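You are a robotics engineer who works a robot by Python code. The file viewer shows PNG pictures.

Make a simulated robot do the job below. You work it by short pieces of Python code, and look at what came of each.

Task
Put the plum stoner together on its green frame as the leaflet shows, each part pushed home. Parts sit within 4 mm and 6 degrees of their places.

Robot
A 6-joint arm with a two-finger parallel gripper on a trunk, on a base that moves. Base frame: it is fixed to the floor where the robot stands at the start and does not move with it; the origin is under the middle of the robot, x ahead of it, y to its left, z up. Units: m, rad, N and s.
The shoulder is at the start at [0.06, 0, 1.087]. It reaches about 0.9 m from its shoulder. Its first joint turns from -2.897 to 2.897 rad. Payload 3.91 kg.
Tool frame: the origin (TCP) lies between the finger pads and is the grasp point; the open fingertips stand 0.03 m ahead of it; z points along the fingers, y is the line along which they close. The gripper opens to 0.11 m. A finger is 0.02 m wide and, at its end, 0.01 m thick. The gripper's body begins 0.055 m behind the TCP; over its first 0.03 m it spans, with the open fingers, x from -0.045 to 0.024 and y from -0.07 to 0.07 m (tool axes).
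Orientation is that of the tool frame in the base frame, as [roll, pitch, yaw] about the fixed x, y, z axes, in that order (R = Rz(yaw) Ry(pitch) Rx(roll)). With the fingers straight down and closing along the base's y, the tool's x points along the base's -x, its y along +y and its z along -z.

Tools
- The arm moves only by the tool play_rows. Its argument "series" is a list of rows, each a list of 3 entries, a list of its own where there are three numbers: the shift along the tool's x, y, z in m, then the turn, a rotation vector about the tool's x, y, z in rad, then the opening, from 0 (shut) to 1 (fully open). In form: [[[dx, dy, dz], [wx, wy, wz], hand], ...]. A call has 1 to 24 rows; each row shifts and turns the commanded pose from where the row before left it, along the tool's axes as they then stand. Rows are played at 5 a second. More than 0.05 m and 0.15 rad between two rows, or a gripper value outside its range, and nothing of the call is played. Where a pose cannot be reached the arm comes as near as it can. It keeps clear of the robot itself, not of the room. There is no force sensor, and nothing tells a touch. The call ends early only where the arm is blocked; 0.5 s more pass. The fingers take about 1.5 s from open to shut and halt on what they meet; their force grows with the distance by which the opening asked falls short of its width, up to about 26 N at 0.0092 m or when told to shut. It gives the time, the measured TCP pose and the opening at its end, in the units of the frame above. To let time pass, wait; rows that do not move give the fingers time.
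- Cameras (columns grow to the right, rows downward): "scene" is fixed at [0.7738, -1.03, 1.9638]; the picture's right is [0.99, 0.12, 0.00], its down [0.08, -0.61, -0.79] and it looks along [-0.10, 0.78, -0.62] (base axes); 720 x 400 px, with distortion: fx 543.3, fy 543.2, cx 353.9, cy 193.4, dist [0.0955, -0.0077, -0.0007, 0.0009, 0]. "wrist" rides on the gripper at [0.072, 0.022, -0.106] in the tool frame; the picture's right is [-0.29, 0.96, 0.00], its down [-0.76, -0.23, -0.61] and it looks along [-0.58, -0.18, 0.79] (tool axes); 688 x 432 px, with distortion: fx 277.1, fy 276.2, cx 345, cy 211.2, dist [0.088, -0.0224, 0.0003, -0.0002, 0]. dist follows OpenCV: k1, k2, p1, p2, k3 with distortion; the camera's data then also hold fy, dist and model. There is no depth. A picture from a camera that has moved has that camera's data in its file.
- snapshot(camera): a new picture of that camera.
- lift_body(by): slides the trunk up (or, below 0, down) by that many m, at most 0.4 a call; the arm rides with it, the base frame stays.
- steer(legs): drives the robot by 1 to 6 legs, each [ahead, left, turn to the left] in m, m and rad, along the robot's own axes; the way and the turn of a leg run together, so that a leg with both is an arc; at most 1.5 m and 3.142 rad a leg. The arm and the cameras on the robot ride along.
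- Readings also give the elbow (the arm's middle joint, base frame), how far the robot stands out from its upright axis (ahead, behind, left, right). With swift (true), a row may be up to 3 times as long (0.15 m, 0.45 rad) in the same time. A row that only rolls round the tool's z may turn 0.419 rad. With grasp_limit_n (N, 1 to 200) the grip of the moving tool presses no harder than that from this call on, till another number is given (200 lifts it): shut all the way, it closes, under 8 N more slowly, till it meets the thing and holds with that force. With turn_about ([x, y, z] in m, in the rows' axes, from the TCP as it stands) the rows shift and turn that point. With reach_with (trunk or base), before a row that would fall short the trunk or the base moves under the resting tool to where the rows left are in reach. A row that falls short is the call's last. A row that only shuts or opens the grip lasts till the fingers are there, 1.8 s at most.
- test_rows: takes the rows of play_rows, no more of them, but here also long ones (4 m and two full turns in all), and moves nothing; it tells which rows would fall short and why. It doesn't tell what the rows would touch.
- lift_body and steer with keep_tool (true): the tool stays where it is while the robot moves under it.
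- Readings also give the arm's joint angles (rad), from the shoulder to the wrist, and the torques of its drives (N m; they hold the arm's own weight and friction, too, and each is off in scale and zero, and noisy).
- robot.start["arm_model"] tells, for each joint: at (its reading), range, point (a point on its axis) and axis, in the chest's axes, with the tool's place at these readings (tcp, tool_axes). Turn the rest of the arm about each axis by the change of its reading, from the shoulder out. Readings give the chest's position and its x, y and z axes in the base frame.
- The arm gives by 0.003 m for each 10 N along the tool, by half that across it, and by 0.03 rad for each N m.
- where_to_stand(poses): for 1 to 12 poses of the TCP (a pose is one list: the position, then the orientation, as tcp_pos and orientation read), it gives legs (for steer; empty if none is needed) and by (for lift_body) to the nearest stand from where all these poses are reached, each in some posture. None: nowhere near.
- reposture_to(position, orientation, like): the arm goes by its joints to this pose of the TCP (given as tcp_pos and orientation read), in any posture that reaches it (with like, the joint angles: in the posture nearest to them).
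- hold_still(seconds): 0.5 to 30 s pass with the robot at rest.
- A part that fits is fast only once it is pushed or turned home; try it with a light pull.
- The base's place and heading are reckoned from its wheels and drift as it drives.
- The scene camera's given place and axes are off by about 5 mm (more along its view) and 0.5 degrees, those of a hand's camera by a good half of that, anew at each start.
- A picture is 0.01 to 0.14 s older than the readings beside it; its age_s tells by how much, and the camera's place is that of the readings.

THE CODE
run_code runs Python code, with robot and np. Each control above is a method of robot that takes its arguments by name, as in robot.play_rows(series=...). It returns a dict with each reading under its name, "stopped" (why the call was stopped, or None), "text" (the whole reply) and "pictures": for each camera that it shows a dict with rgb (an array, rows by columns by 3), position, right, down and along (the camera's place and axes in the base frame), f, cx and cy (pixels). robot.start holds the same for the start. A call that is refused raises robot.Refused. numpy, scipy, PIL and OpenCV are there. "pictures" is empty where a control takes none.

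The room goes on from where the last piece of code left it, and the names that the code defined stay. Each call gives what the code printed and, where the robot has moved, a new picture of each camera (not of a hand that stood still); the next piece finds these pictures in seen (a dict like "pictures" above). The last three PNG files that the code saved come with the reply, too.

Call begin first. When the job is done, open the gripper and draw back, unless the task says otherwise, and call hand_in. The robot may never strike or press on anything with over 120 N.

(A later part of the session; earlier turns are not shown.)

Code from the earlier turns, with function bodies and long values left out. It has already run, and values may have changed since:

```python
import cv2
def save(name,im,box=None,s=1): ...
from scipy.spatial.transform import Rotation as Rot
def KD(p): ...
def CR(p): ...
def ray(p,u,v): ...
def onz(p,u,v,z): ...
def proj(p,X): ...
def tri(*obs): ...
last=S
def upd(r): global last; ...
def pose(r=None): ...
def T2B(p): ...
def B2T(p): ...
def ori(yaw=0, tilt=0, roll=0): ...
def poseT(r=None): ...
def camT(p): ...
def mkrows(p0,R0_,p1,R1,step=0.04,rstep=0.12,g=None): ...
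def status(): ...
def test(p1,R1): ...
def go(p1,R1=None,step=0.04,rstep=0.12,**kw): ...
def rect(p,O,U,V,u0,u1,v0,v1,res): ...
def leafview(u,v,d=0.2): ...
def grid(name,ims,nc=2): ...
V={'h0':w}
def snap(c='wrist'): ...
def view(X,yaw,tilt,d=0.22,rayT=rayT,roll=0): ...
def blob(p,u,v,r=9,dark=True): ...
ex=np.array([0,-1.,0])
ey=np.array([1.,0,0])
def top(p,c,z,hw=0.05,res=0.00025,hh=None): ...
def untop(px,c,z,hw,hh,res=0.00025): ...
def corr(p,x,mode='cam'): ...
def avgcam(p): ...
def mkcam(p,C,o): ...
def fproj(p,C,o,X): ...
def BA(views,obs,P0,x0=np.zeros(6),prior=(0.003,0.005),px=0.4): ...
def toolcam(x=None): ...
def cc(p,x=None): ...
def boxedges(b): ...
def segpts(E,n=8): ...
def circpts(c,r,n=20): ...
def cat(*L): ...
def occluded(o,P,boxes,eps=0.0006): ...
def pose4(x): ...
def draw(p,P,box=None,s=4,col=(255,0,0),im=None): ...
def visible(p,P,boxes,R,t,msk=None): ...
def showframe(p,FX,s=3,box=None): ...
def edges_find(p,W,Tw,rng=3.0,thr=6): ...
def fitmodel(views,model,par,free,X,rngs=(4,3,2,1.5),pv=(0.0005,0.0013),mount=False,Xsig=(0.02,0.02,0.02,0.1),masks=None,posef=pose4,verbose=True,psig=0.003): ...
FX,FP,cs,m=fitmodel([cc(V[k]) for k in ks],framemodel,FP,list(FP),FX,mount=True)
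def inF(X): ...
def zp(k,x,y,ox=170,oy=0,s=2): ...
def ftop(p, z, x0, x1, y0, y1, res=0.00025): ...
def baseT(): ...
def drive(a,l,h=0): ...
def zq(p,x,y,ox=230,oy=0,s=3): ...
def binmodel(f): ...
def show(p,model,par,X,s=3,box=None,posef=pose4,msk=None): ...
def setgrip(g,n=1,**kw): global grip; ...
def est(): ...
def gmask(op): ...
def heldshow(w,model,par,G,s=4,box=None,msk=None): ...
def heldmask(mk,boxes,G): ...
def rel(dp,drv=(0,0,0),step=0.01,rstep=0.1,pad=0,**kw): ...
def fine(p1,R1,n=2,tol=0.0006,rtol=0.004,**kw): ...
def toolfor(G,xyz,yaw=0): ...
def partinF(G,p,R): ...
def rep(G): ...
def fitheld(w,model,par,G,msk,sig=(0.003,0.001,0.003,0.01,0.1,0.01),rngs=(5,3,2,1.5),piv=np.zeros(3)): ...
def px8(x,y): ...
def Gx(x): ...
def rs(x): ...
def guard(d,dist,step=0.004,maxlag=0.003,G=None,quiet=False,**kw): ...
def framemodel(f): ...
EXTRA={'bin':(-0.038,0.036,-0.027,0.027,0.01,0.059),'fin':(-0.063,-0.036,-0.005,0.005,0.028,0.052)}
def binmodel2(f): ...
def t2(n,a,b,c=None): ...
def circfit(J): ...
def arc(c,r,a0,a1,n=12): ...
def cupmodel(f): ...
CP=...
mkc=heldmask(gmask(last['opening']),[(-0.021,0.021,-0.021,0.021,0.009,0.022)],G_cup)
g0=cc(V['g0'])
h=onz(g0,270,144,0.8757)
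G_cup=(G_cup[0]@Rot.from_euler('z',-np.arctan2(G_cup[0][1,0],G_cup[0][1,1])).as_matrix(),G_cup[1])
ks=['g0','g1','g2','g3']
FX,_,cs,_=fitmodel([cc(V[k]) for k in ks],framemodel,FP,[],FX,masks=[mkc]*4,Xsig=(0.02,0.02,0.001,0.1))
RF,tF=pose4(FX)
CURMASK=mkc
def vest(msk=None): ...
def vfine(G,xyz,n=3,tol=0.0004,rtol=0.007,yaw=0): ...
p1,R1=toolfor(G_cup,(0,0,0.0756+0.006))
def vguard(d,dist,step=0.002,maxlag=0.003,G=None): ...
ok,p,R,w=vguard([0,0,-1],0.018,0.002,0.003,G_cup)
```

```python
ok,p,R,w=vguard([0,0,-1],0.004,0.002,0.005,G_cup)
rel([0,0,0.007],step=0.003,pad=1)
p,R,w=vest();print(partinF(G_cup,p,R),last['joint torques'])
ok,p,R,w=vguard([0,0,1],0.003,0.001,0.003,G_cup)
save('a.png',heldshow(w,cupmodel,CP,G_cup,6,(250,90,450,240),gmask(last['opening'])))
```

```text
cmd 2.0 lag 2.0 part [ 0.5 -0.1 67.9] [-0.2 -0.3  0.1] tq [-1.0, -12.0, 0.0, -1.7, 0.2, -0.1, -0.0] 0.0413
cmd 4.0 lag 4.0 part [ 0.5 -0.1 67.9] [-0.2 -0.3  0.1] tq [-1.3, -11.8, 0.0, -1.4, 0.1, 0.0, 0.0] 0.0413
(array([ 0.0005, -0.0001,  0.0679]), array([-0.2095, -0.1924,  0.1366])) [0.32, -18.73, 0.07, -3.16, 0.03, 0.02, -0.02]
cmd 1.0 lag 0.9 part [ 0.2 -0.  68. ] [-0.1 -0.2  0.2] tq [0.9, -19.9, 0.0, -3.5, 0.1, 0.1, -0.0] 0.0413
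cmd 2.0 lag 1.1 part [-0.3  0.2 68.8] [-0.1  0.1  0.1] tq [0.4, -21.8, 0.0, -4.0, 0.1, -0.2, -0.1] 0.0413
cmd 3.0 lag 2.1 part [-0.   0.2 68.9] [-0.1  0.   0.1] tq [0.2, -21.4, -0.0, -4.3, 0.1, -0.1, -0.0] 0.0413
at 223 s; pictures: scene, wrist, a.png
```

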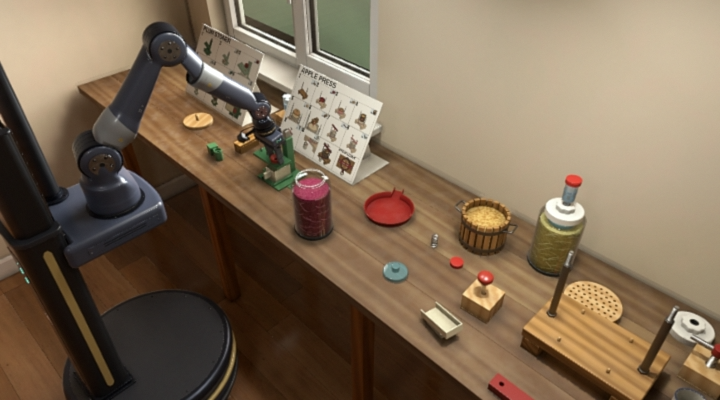

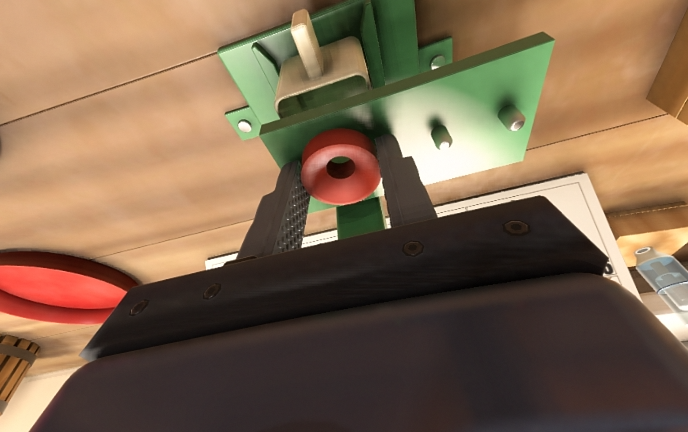

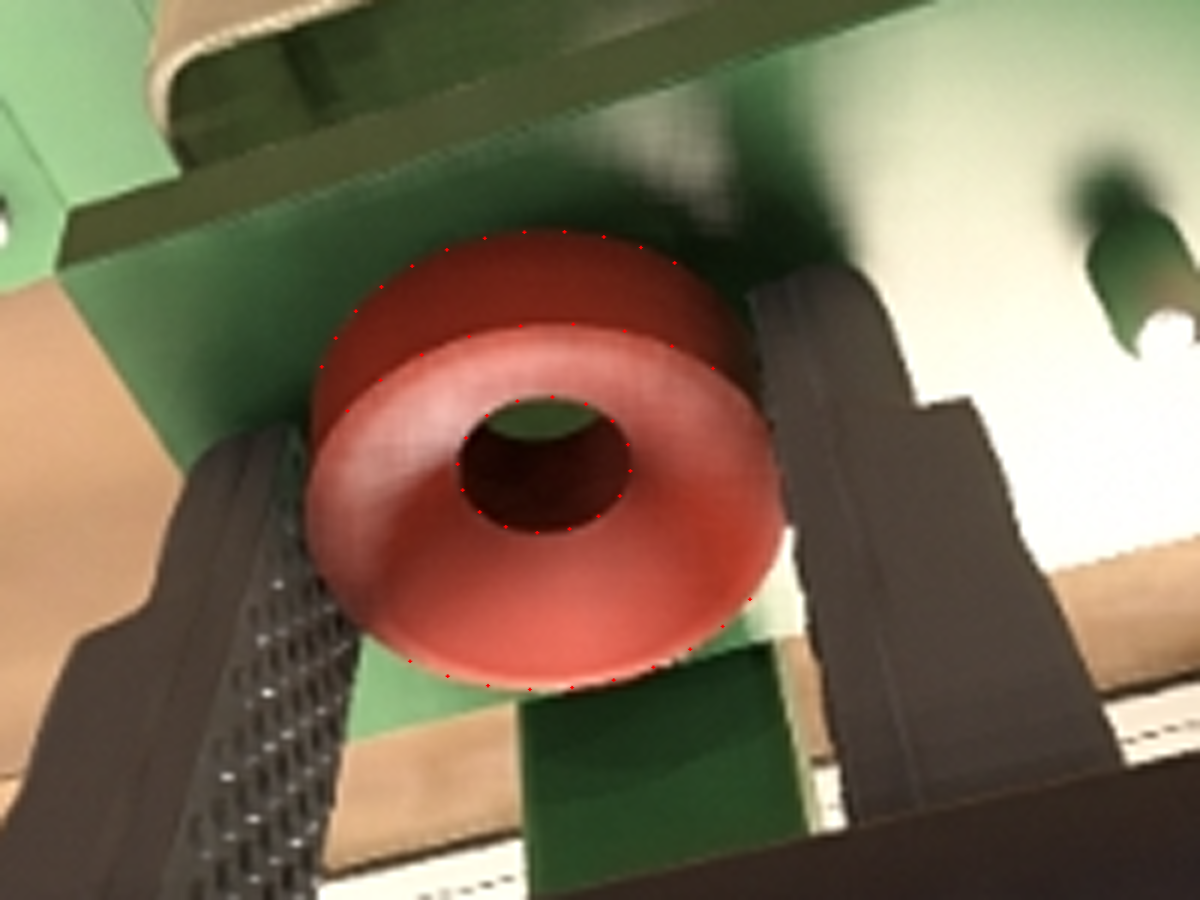

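```python
rel([0,0,-0.002],pad=1)
setgrip(0.55,1);setgrip(0.55,2)
EXTRA['cup']=(-0.021,0.021,-0.021,0.021,0.076,0.091)
CURMASK=gmask(last['opening'])
p,R,wa=vest()
rel([0,0,0.035]-0.01*RF[:,0]);p,R,wb=vest()
def measure(views,model,par,xyz,yaw=0,masks=None,sig=(0.002,0.002,0.002,1e-5),free=[]):
    X,f,cs,_=fitmodel(views,model,par,free,np.r_[tF+RF@np.array(xyz),FX[3]+yaw],masks=masks,Xsig=sig,pv=(1e-6,1e-6),verbose=bool(free))
    print('in frame mm',(RF.T@(X[:3]-tF)*1000).round(1),'yaw',np.degrees(X[3]-FX[3]).round(1));return X
go(tF+RF@[-0.06,0,0.135],ori(np.degrees(FX[3]),40));p,R,wc=vest()
X=measure([wa,wb,wc],cupmodel,CP,(0,0,0.0675),masks=[CURMASK]*3)
grid('a.png',[show(c,cupmodel,CP,X,6,msk=CURMASK) for c in(wa,wb,wc)],3)
```

```text
opening 0.06
opening 0.06
go err mm [-0.3229 -0.6283  0.1046] deg [ 0.4261  0.1045 -0.0842]
in frame mm [-0.1  0.5 66.8] yaw -0.0
at 228 s; pictures: scene, wrist, a.png
```

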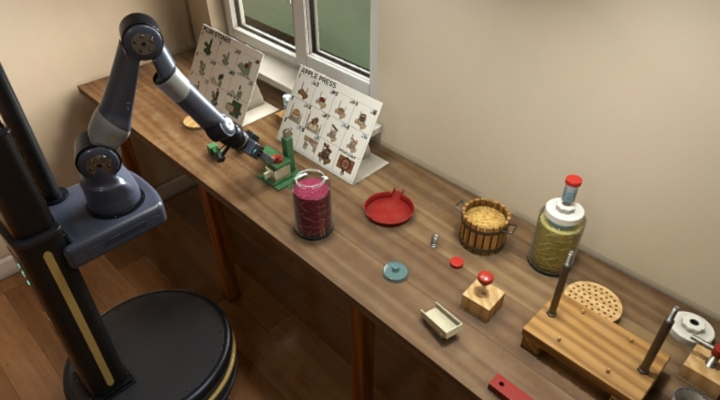

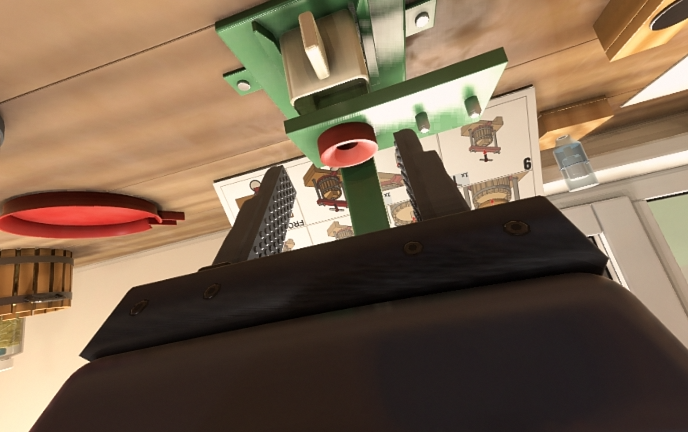

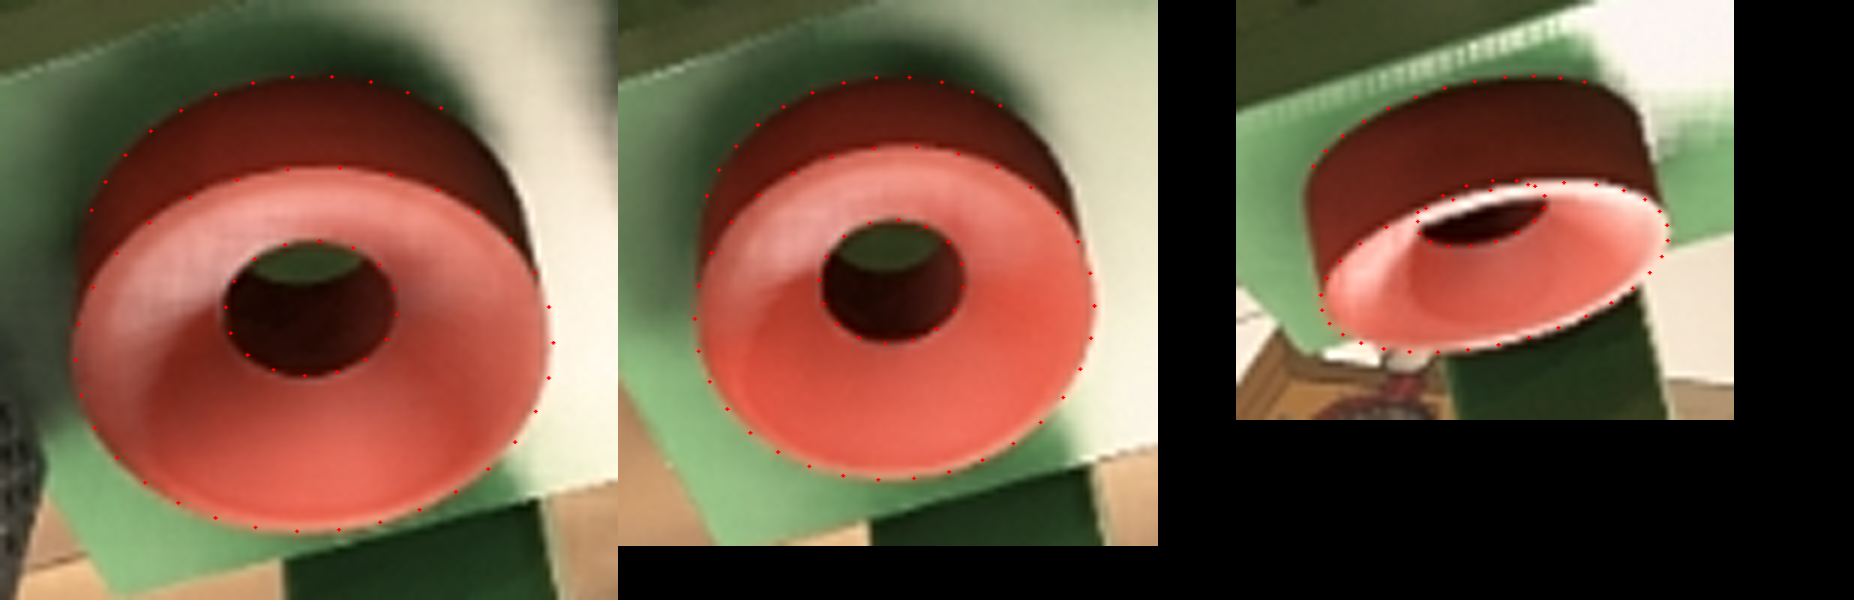

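```python
Rp=ori(np.degrees(FX[3]),10)
go(tF+RF@[-0.02,0,0.15],Rp)
setgrip(0.09,1)
CURMASK=gmask(last['opening'])
Gt=(Rp.T@RF,np.array([0,0,0.03]))   # fingertip point
p1,R1=toolfor(Gt,(0,0,0.096));go(p1,R1,step=0.015)
p,R,w=vfine(Gt,(0,0,0.094),n=2,tol=0.0007)
ok,p,R,w=vguard([0,0,-1],0.016,0.002,0.006,Gt)
rel([0,0,0.025],step=0.008)
setgrip(0.55,1);CURMASK=gmask(last['opening'])
p,R,wb=vest();X=measure([wb],cupmodel,CP,(0,0,0.0668),masks=[CURMASK])
save('a.png',show(wb,cupmodel,CP,X,6,msk=CURMASK))
```

```text
go err mm [ 0.9558 -0.2818  1.3046] deg [-0.26   -0.0167 -0.139 ]
opening 0.0097
go err mm [-1.2131  0.8603 -1.6397] deg [-0.0953 -0.1377 -0.1665]
  part [-1.1  1.2 94.7] [-0.11 -0.07 -0.21]
  part [ 0.2 -0.8 94.4] [-0.15 -0.14 -0.2 ]
  part [ 0.2  0.1 94.8] [-0.18 -0.12 -0.26]
cmd 2.0 lag -0.7 part [-0.3  0.4 92.1] [-0.2 -0.1 -0.2] tq [0.1, -20.9, -0.0, -4.1, 0.1, -0.2, -0.0] 0.0097
cmd 4.0 lag -0.1 part [ 0.5  0.1 90.7] [-0.2 -0.2 -0.2] tq [0.2, -20.5, -0.0, -3.2, 0.1, 0.1, -0.1] 0.0098
cmd 6.0 lag 1.7 part [ 0.6  0.3 90.5] [-0.2 -0.4 -0.2] tq [0.3, -17.6, 0.0, -2.6, 0.1, 0.3, -0.1] 0.0098
cmd 8.0 lag 4.0 part [ 0.4  0.1 90.8] [-0.2 -0.3 -0.2] tq [0.2, -15.0, -0.1, -1.9, -0.0, 0.3, -0.1] 0.0098
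cmd 10.0 lag 5.9 part [ 0.3  0.1 90.8] [-0.2 -0.4 -0.2] tq [0.2, -12.5, 0.0, -1.1, -0.1, 0.3, -0.1] 0.0098
cmd 12.0 lag 7.8 part [ 0.4  0.2 90.7] [-0.2 -0.4 -0.2] tq [0.4, -10.1, 0.0, -0.4, -0.1, 0.3, -0.1] 0.0098
guard halt
opening 0.0613
in frame mm [ 0.1  0.1 66.7] yaw -0.0
at 239 s; pictures: scene, wrist, a.png
```

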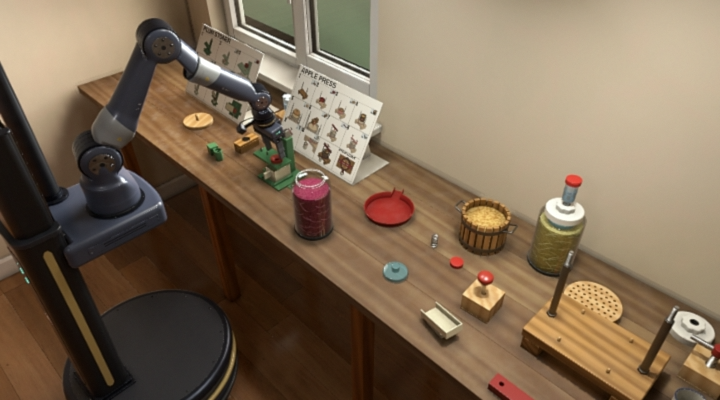

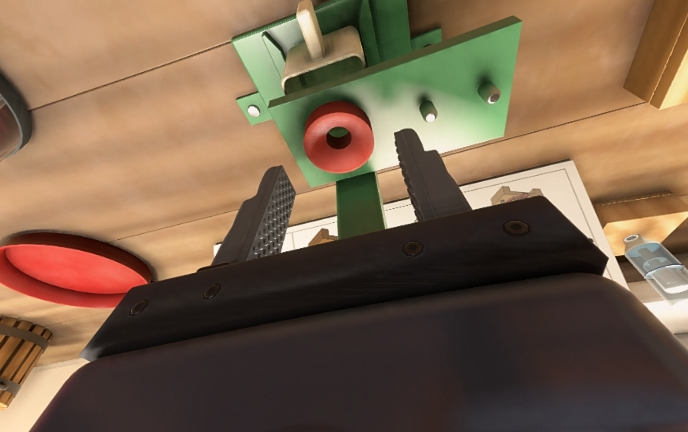

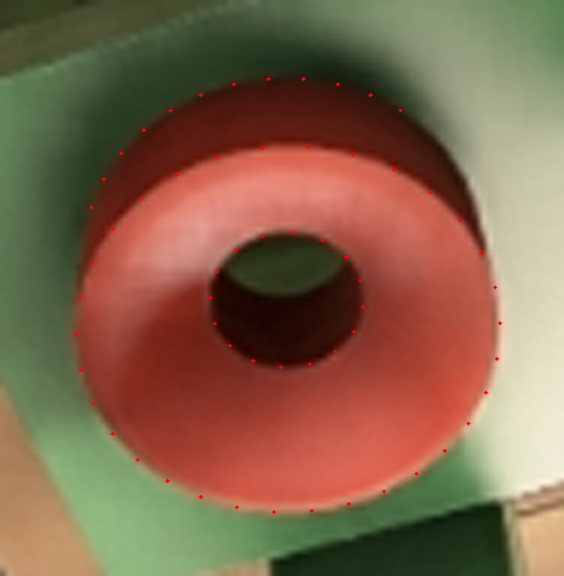

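```python
go(tF+RF@[-0.04,0,0.22],ori(0,5))
grip=1.0
b=baseT()
go([b[0]+0.44,b[1]-0.03,1.16],ori(0,0))
r=upd(robot.steer(legs=[[0.0,-0.86,0]]));print(baseT());status()
def seamview(w,c=None):
    b=baseT();im=rect(w,np.array([0.5,b[1],0.8]),ex,ey,-0.4,0.4,-0.2,0.3,0.0006)
    for a in(0.4,0.5,0.6,0.7):
        y=int((0.8-a)/0.0006);im[y,::6]=(0,0,255)
    for l in np.arange(-1.2,0.6,0.1):
        x=int((b[1]+0.4-l)/0.0006)
        if 0<=x<im.shape[1]: im[::6,x]=(0,0,255);cv2.putText(im,'%.1f'%l,(x+2,im.shape[0]-8),0,0.5,(255,255,0))
    return im
V['s3']=snap();save('a.png',seamview(cc(V['s3'])))
```

```text
go err mm [-1.1658 -2.9441 -0.6954] deg [ 0.1481  0.0724 -0.1251]
go err mm [ 0.5917 -0.5649 -0.9   ] deg [0.0913 0.0002 0.2631]
[-0.0044 -0.6809 -0.034 ]
t 246.4 tcpT [ 0.4409 -0.7147  1.1586] z [-0.      0.0016 -1.    ] y [-0.0046  1.      0.0016] open 0.11 q [0.044, 0.239, 0.0, 1.492, 0.002, 1.407, -0.086]
at 246 s; pictures: scene, wrist, a.png
```

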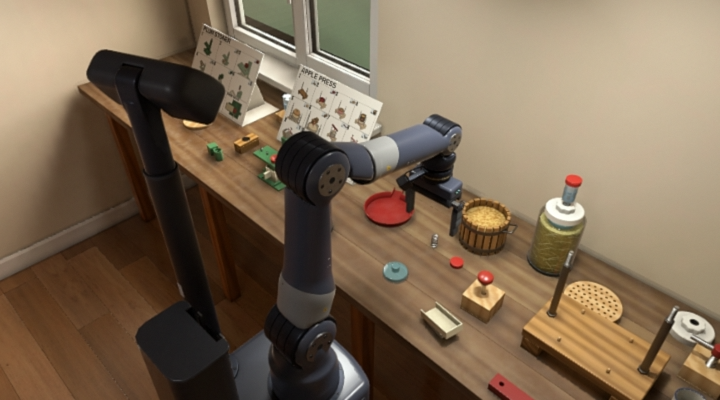

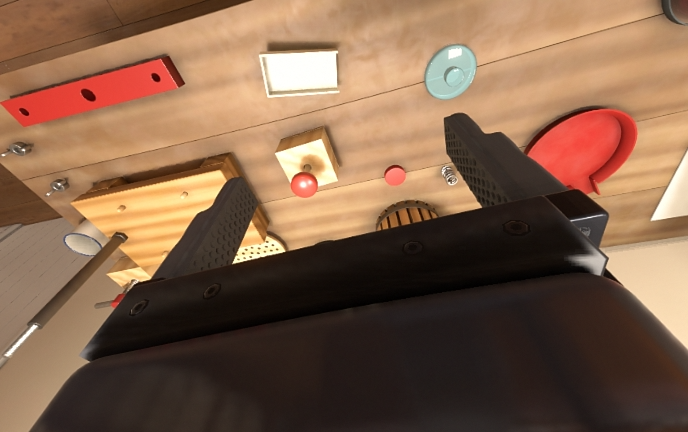

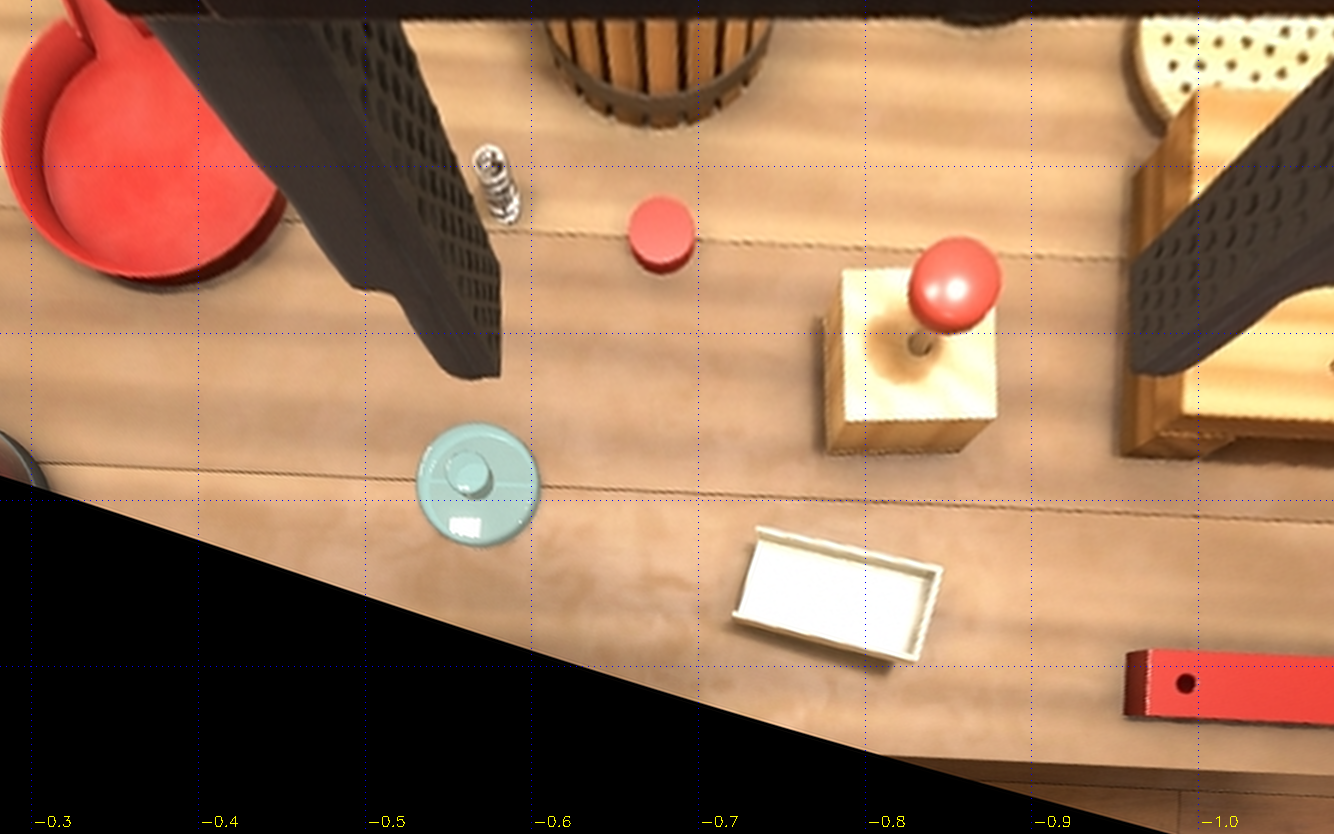

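```python
K=np.array([0.436,-0.776,0.825])
go([0.44,-0.77,1.02],ori(-60,0))
for k,(yaw,tilt,d) in enumerate([(-100,25,0.23),(-40,25,0.23),(-13,-5,0.25),(35,35,0.23),(77,30,0.23),(77,-5,0.23)]):
    V['k%d'%k]=view(K,yaw,tilt,d);status()
grid('a.png',[cv2.resize(V['k%d'%k]['rgb'][:210,240:450],None,fx=3,fy=3,interpolation=cv2.INTER_CUBIC) for k in range(6)],3)
```

```text
go err mm [ 0.547  -0.4435  0.1   ] deg [-0.166  -0.3998  0.0354]
go err mm [0.2879 0.2492 0.3862] deg [-0.1182  0.2101 -0.045 ]
t 250.7 tcpT [ 0.441  -0.7348  0.9316] z [-0.077  -0.418  -0.9052] y [ 0.9847 -0.1744 -0.0033] open 0.11 q [-0.124, 0.67, 0.0, 1.754, -0.539, 0.918, 2.21]
go err mm [-1.3187  0.1793 -0.6138] deg [ 0.0597  0.1993 -0.2834]
t 253.2 tcpT [ 0.4016 -0.7513  0.9306] z [ 0.3192 -0.2723 -0.9077] y [ 0.6466  0.7629 -0.0014] open 0.11 q [0.002, 0.473, 0.0, 2.152, -1.012, 0.309, 1.607]
go err mm [ 1.3498 -0.3536  1.3295] deg [0.2904 0.0944 0.291 ]
t 254.8 tcpT [ 0.4504 -0.7801  0.9584] z [-0.0867  0.0242 -0.9959] y [0.22   0.9755 0.0046] open 0.11 q [0.204, 0.611, 0.0, 1.66, 0.005, 0.96, -0.023]
go err mm [-0.7976  1.367  -0.5558] deg [-0.2269  0.1114 -0.0433]
t 257.2 tcpT [ 0.3883 -0.8105  0.9219] z [ 0.4685  0.3254 -0.8214] y [-0.573   0.8196 -0.0021] open 0.11 q [0.653, 0.599, 0.0, 2.079, 1.182, 0.637, -2.339]
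go err mm [-1.0681 -1.5678 -1.0238] deg [ 0.0381 -0.1917 -0.1209]
t 259.0 tcpT [ 0.426  -0.8271  0.9262] z [ 0.1164  0.4875 -0.8653] y [-0.9739  0.227  -0.0031] open 0.11 q [0.574, 0.735, 0.0, 1.682, 0.581, 1.014, -2.339]
go err mm [0.708  0.5292 0.8449] deg [-0.0741 -0.1348  0.1098]
t 260.7 tcpT [ 0.443  -0.759   0.9384] z [-0.0171 -0.0862 -0.9961] y [-0.9748  0.2231 -0.0026] open 0.11 q [0.11, 0.599, 0.0, 1.77, -0.122, 0.782, -1.405]
at 261 s; pictures: scene, wrist, a.png
```

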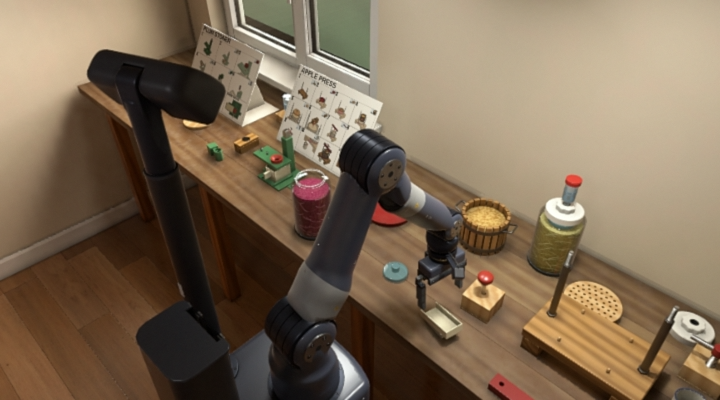

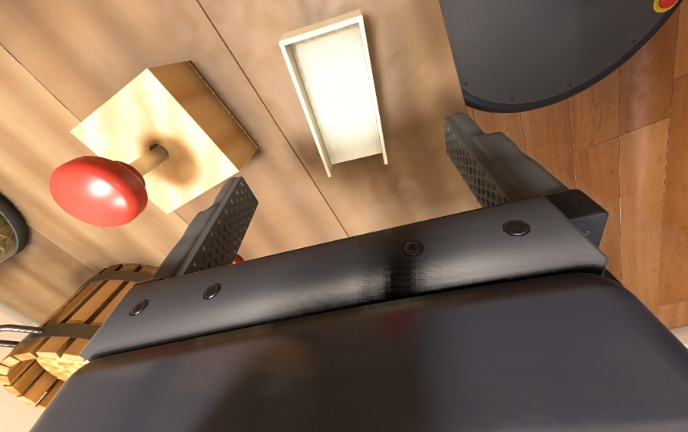

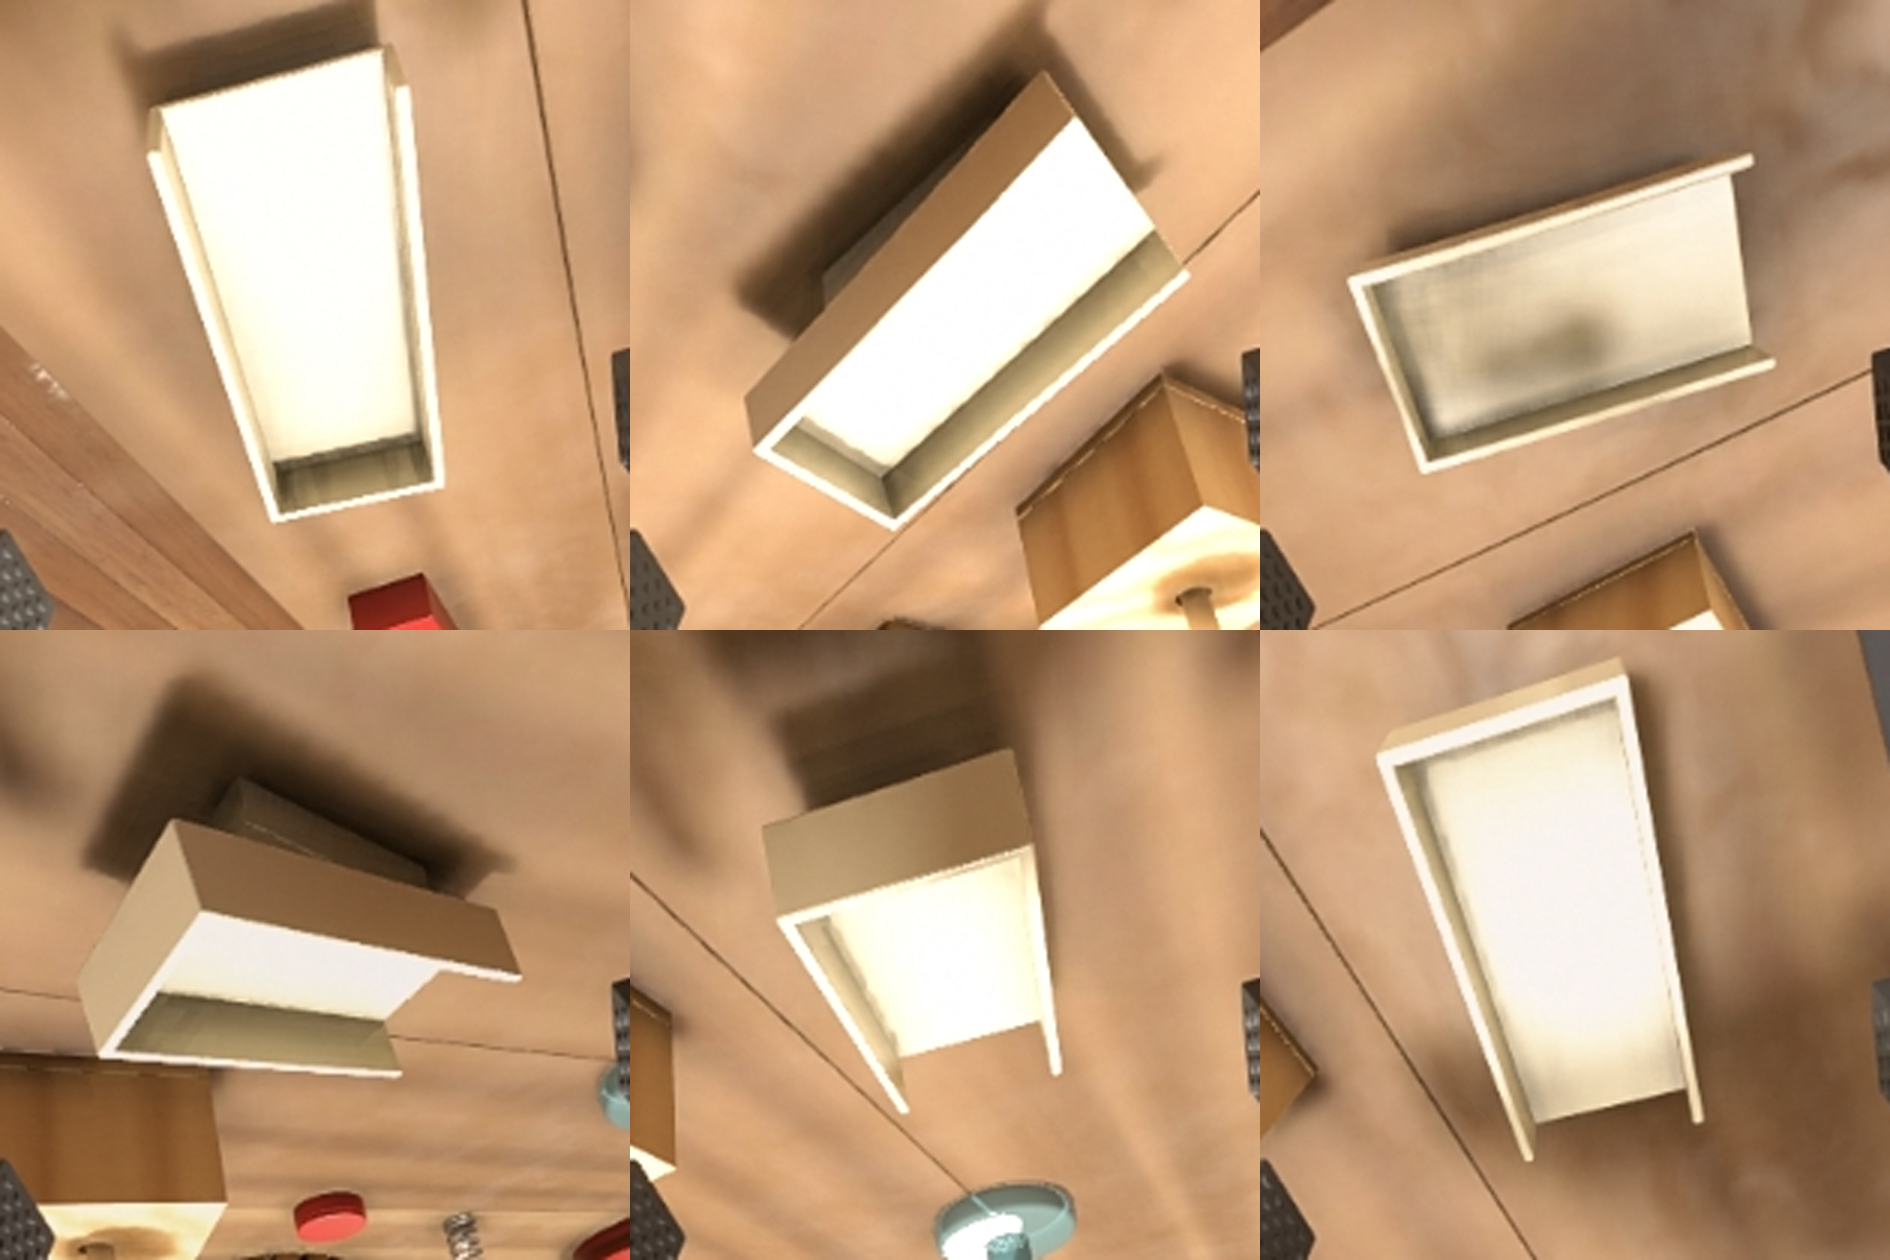

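```python
kv=[cc(V['k%d'%k]) for k in range(6)]
pp=dict(A={0:(274,521),1:(123,455),2:(89,278),3:(202,281),4:(401,216),5:(367,46)},B={0:(444,487),1:(264,530),2:(163,473),3:(100,427),4:(148,291),5:(118,129)},
C={0:(148,153),1:(444,117),2:(492,155),3:(521,346),4:(432,443),5:(443,490)},D={0:(410,87),1:(560,275),2:(514,364),3:(402,446),4:(274,483),5:(266,531)},
E={1:(115,401),3:(174,190),4:(381,118)},F={1:(414,71),3:(496,278),0:(151,107)},G={3:(241,149),1:(195,270)})
Q={}
for n,o in pp.items():
    Q[n],e=tri(*[zq(kv[k],*xy,240,0,3) for k,xy in o.items()]);print(n,Q[n],(e*1000).round(1))
d=Q['C']+Q['D']-Q['A']-Q['B'];yaw=np.arctan2(d[1],d[0]);c=(Q['A']+Q['B']+Q['C']+Q['D'])/4;c[2]=0.7997
RK,tK=pose4(np.r_[c,yaw]);print(c,np.degrees(yaw))
for n in Q: print(n,(RK.T@(Q[n]-tK)*1000).round(1))
for uv in[(241,149),(425,243)]: print('foot',(RK.T@(onz(*zq(kv[3],*uv,240,0,3),0.7997)-tK)*1000).round(1))
save('a.png',np.clip((V['k3']['rgb']/255.)**0.55*255,0,255).astype(np.uint8),(255,25,425,160),8)
```

```text
A [ 0.4003 -0.8151  0.8534] [0.9 0.6 0.3 0.5 0.4 0.6]
B [ 0.4496 -0.8283  0.8535] [0.9 0.1 0.1 0.4 0.8 0.6]
C [ 0.4269 -0.7181  0.8353] [0.6 0.2 0.5 0.2 0.7 0.5]
D [ 0.476  -0.7313  0.8357] [1.5 0.2 0.6 1.4 0.9 0.6]
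E [ 0.3992 -0.8185  0.8328] [0.8 0.7 1. ]
F [ 0.4262 -0.7216  0.8145] [0.4 0.8 0.5]
G [ 0.4139 -0.7951  0.7999] [0.3 0.3]
[ 0.4382 -0.7732  0.7997] 74.7430481285273
A [-50.4  25.5  53.7]
B [-50.2 -25.5  53.8]
C [50.2 25.4 35.6]
D [ 50.3 -25.4  36. ]
E [-53.9  25.7  33.1]
F [46.6 25.2 14.8]
G [-27.5  17.6   0.2]
foot [-27.4  17.2   0. ]
foot [32.9 16.4  0. ]
at 261 s; pictures: a.png
```

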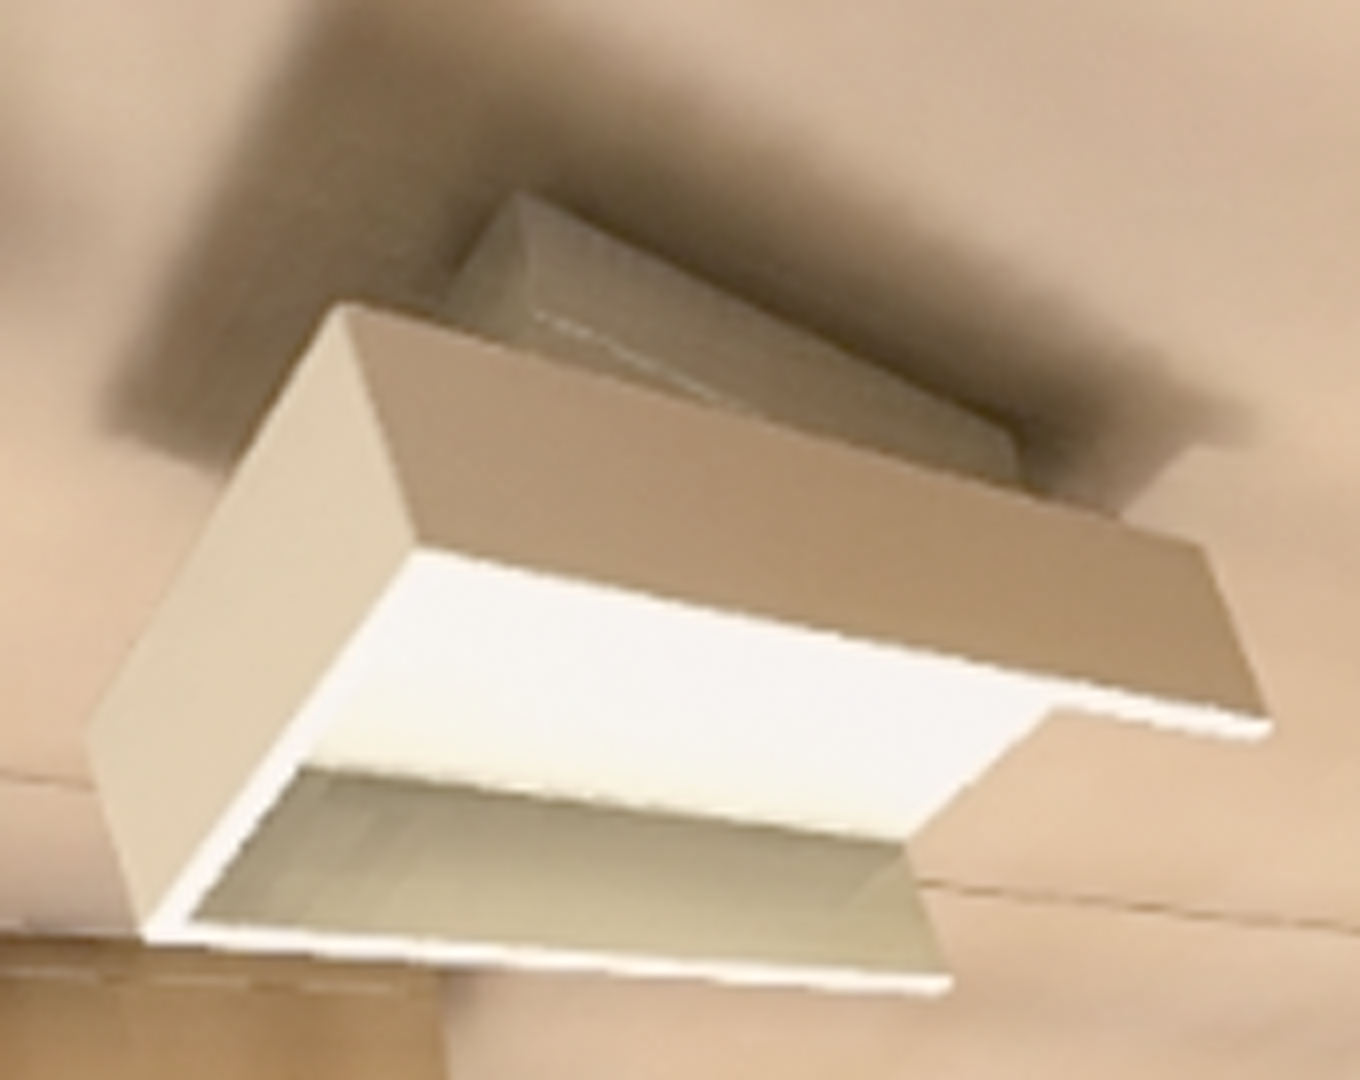

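```python
KP=dict(hl=0.0503,hw=0.0255,zh=0.0537,zl=0.0358,dx=-0.0036,dz=-0.0208)
def chutemodel(f):
    A=np.array([-f['hl'],f['hw'],f['zh']]);B=A*[1,-1,1];C=np.array([f['hl'],f['hw'],f['zl']]);D=C*[1,-1,1];dn=np.array([f['dx'],0,f['dz']])
    P,T=cat(segpts([(A,B)],8),segpts([(A,C),(B,D)],14),segpts([(A+dn,B+dn)],8) if f.get('back') else segpts([(A,B)],1))
    return P,T,[]
KX,KP,cs,_=fitmodel(kv,chutemodel,KP,['hw'],np.r_[c,yaw],Xsig=(0.002,0.002,0.0003,0.02),rngs=(2,1.5))
grid('a.png',[show(c_,chutemodel,KP,KX,3) for c_ in cs],3)
RK,tK=pose4(KX)
Rg=ori(np.degrees(KX[3]),0);pg=tK+np.array([0,0,0.055])
grip=0.72
go(pg+[0,0,0.04],Rg)
p,R,w=fine(pg+[0,0,0.03],Rg);w=cc(w);mk=gmask(last['opening'])
KX1,_,cs,_=fitmodel([w],chutemodel,KP,[],KX,masks=[mk],Xsig=(0.003,0.003,0.0003,0.02),pv=(1e-6,1e-6),rngs=(2,1.5));print((KX1-KX)*1000)
save('b.png',show(w,chutemodel,KP,KX,4,(230,20,480,250),msk=mk))
```

```text
X [ 0.4382 -0.7738  0.7996  1.3011] +- [0.0003 0.0003 0.0002 0.0018] n [37, 37, 37, 37, 37, 37] rms 0.24
{'hw': 0.0259}
go err mm [ 1.5248 -1.4837 -0.1018] deg [-0.2606 -0.0818 -0.1422]
fine err mm [-0.1543 -0.8979  0.0214] deg [ 0.436  -0.0523  0.3277]
X [ 0.4387 -0.7738  0.7993  1.3024] +- [0.0001 0.0001 0.0002 0.003 ] n [37] rms 0.24
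[ 0.4591 -0.0575 -0.2755  1.3361]
at 263 s; pictures: scene, wrist, a.png, b.png
```

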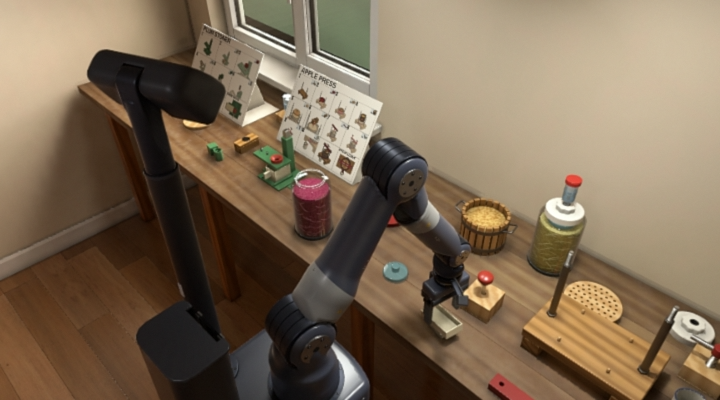

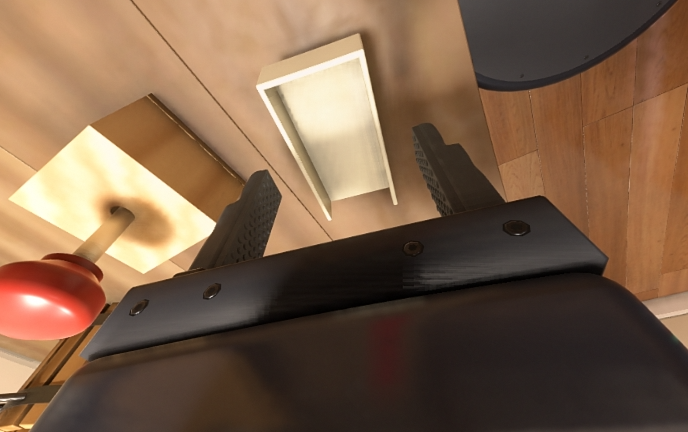

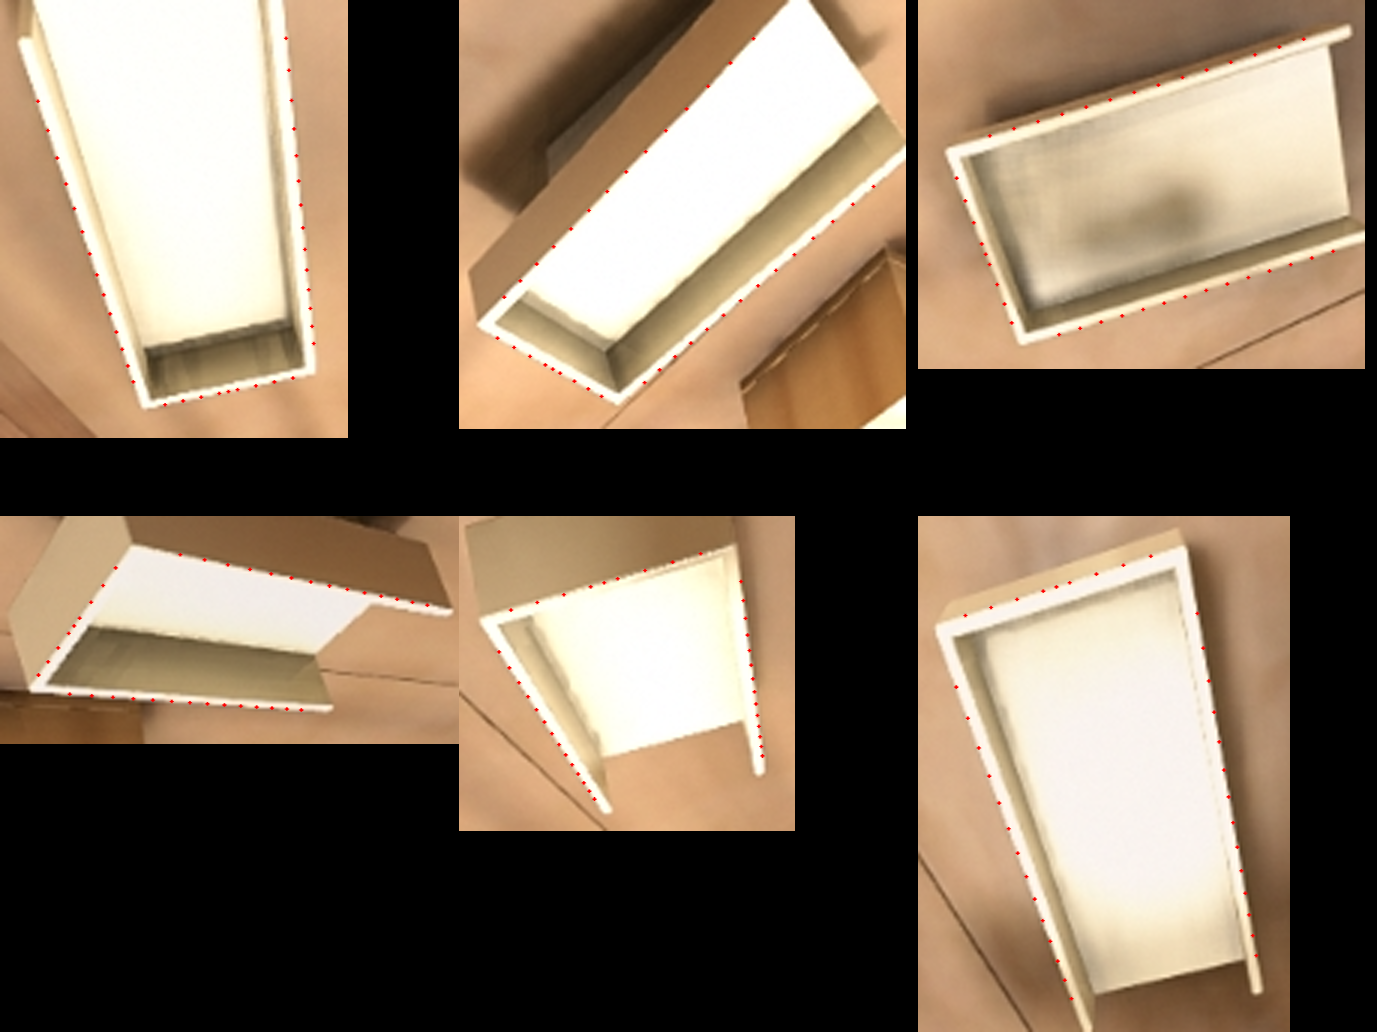

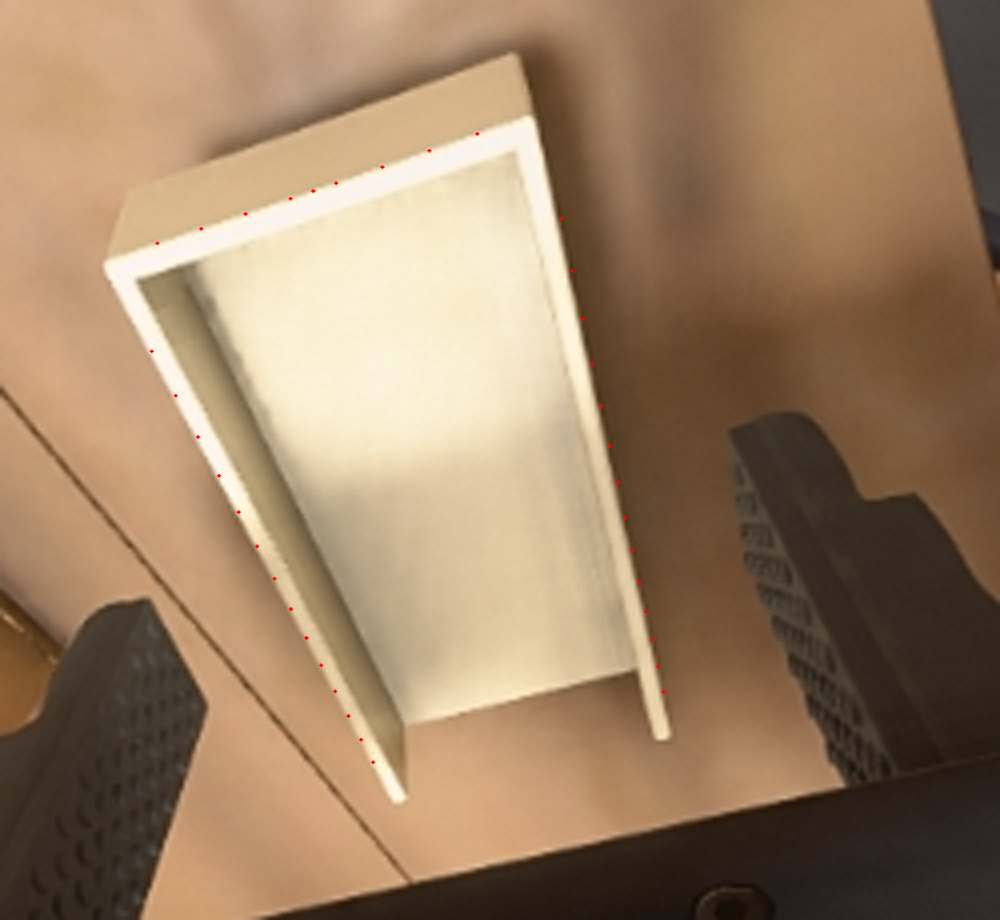

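```python
pg=tK+np.array([0,0,0.053])
go(pg,Rg,step=0.012)
p,R,w=fine(pg,Rg,n=1)
RK,tK=pose4((KX+KX1)/2)
G_ch=(R.T@RK,R.T@(tK-p));print(G_ch)
setgrip(0.0,1);setgrip(0.0,2)
p,R,w0=est()
rel([0,0,0.04],step=0.01)
p,R,w=est();mk=gmask(last['opening'])
G_ch=fitheld(w,chutemodel,KP,G_ch,mk,sig=(0.001,0.001,0.0007,0.01,0.01,0.01),piv=np.array([0,0,0.02]),rngs=(3,2,1.5))
print(G_ch)
grid('a.png',[heldshow(x,chutemodel,KP,G_ch,4,(240,40,430,250),mk) for x in(w0,w)])
```

```text
go err mm [-0.2134 -0.557   0.5982] deg [-0.0154 -0.2689 -0.1999]
fine err mm [ 1.0357  0.5105 -1.5662] deg [-0.1782  0.0298  0.1784]
(array([[-1.    , -0.0024,  0.0031],
       [-0.0024,  1.    , -0.0003],
       [-0.0031, -0.0003, -1.    ]]), array([0.0006, 0.0007, 0.0516]))
opening 0.0518
opening 0.0518
X [-0.0006 -0.0004  0.0009 -0.0064 -0.003  -0.0026] +- [0.0003 0.0002 0.0005 0.0087 0.0081 0.0041] n [19] rms 0.35
(array([[-1.    ,  0.0002,  0.0061],
       [ 0.0002,  1.    , -0.0067],
       [-0.0061, -0.0067, -1.    ]]), array([-0.0002,  0.0005,  0.0525]))
at 268 s; pictures: scene, wrist, a.png
```

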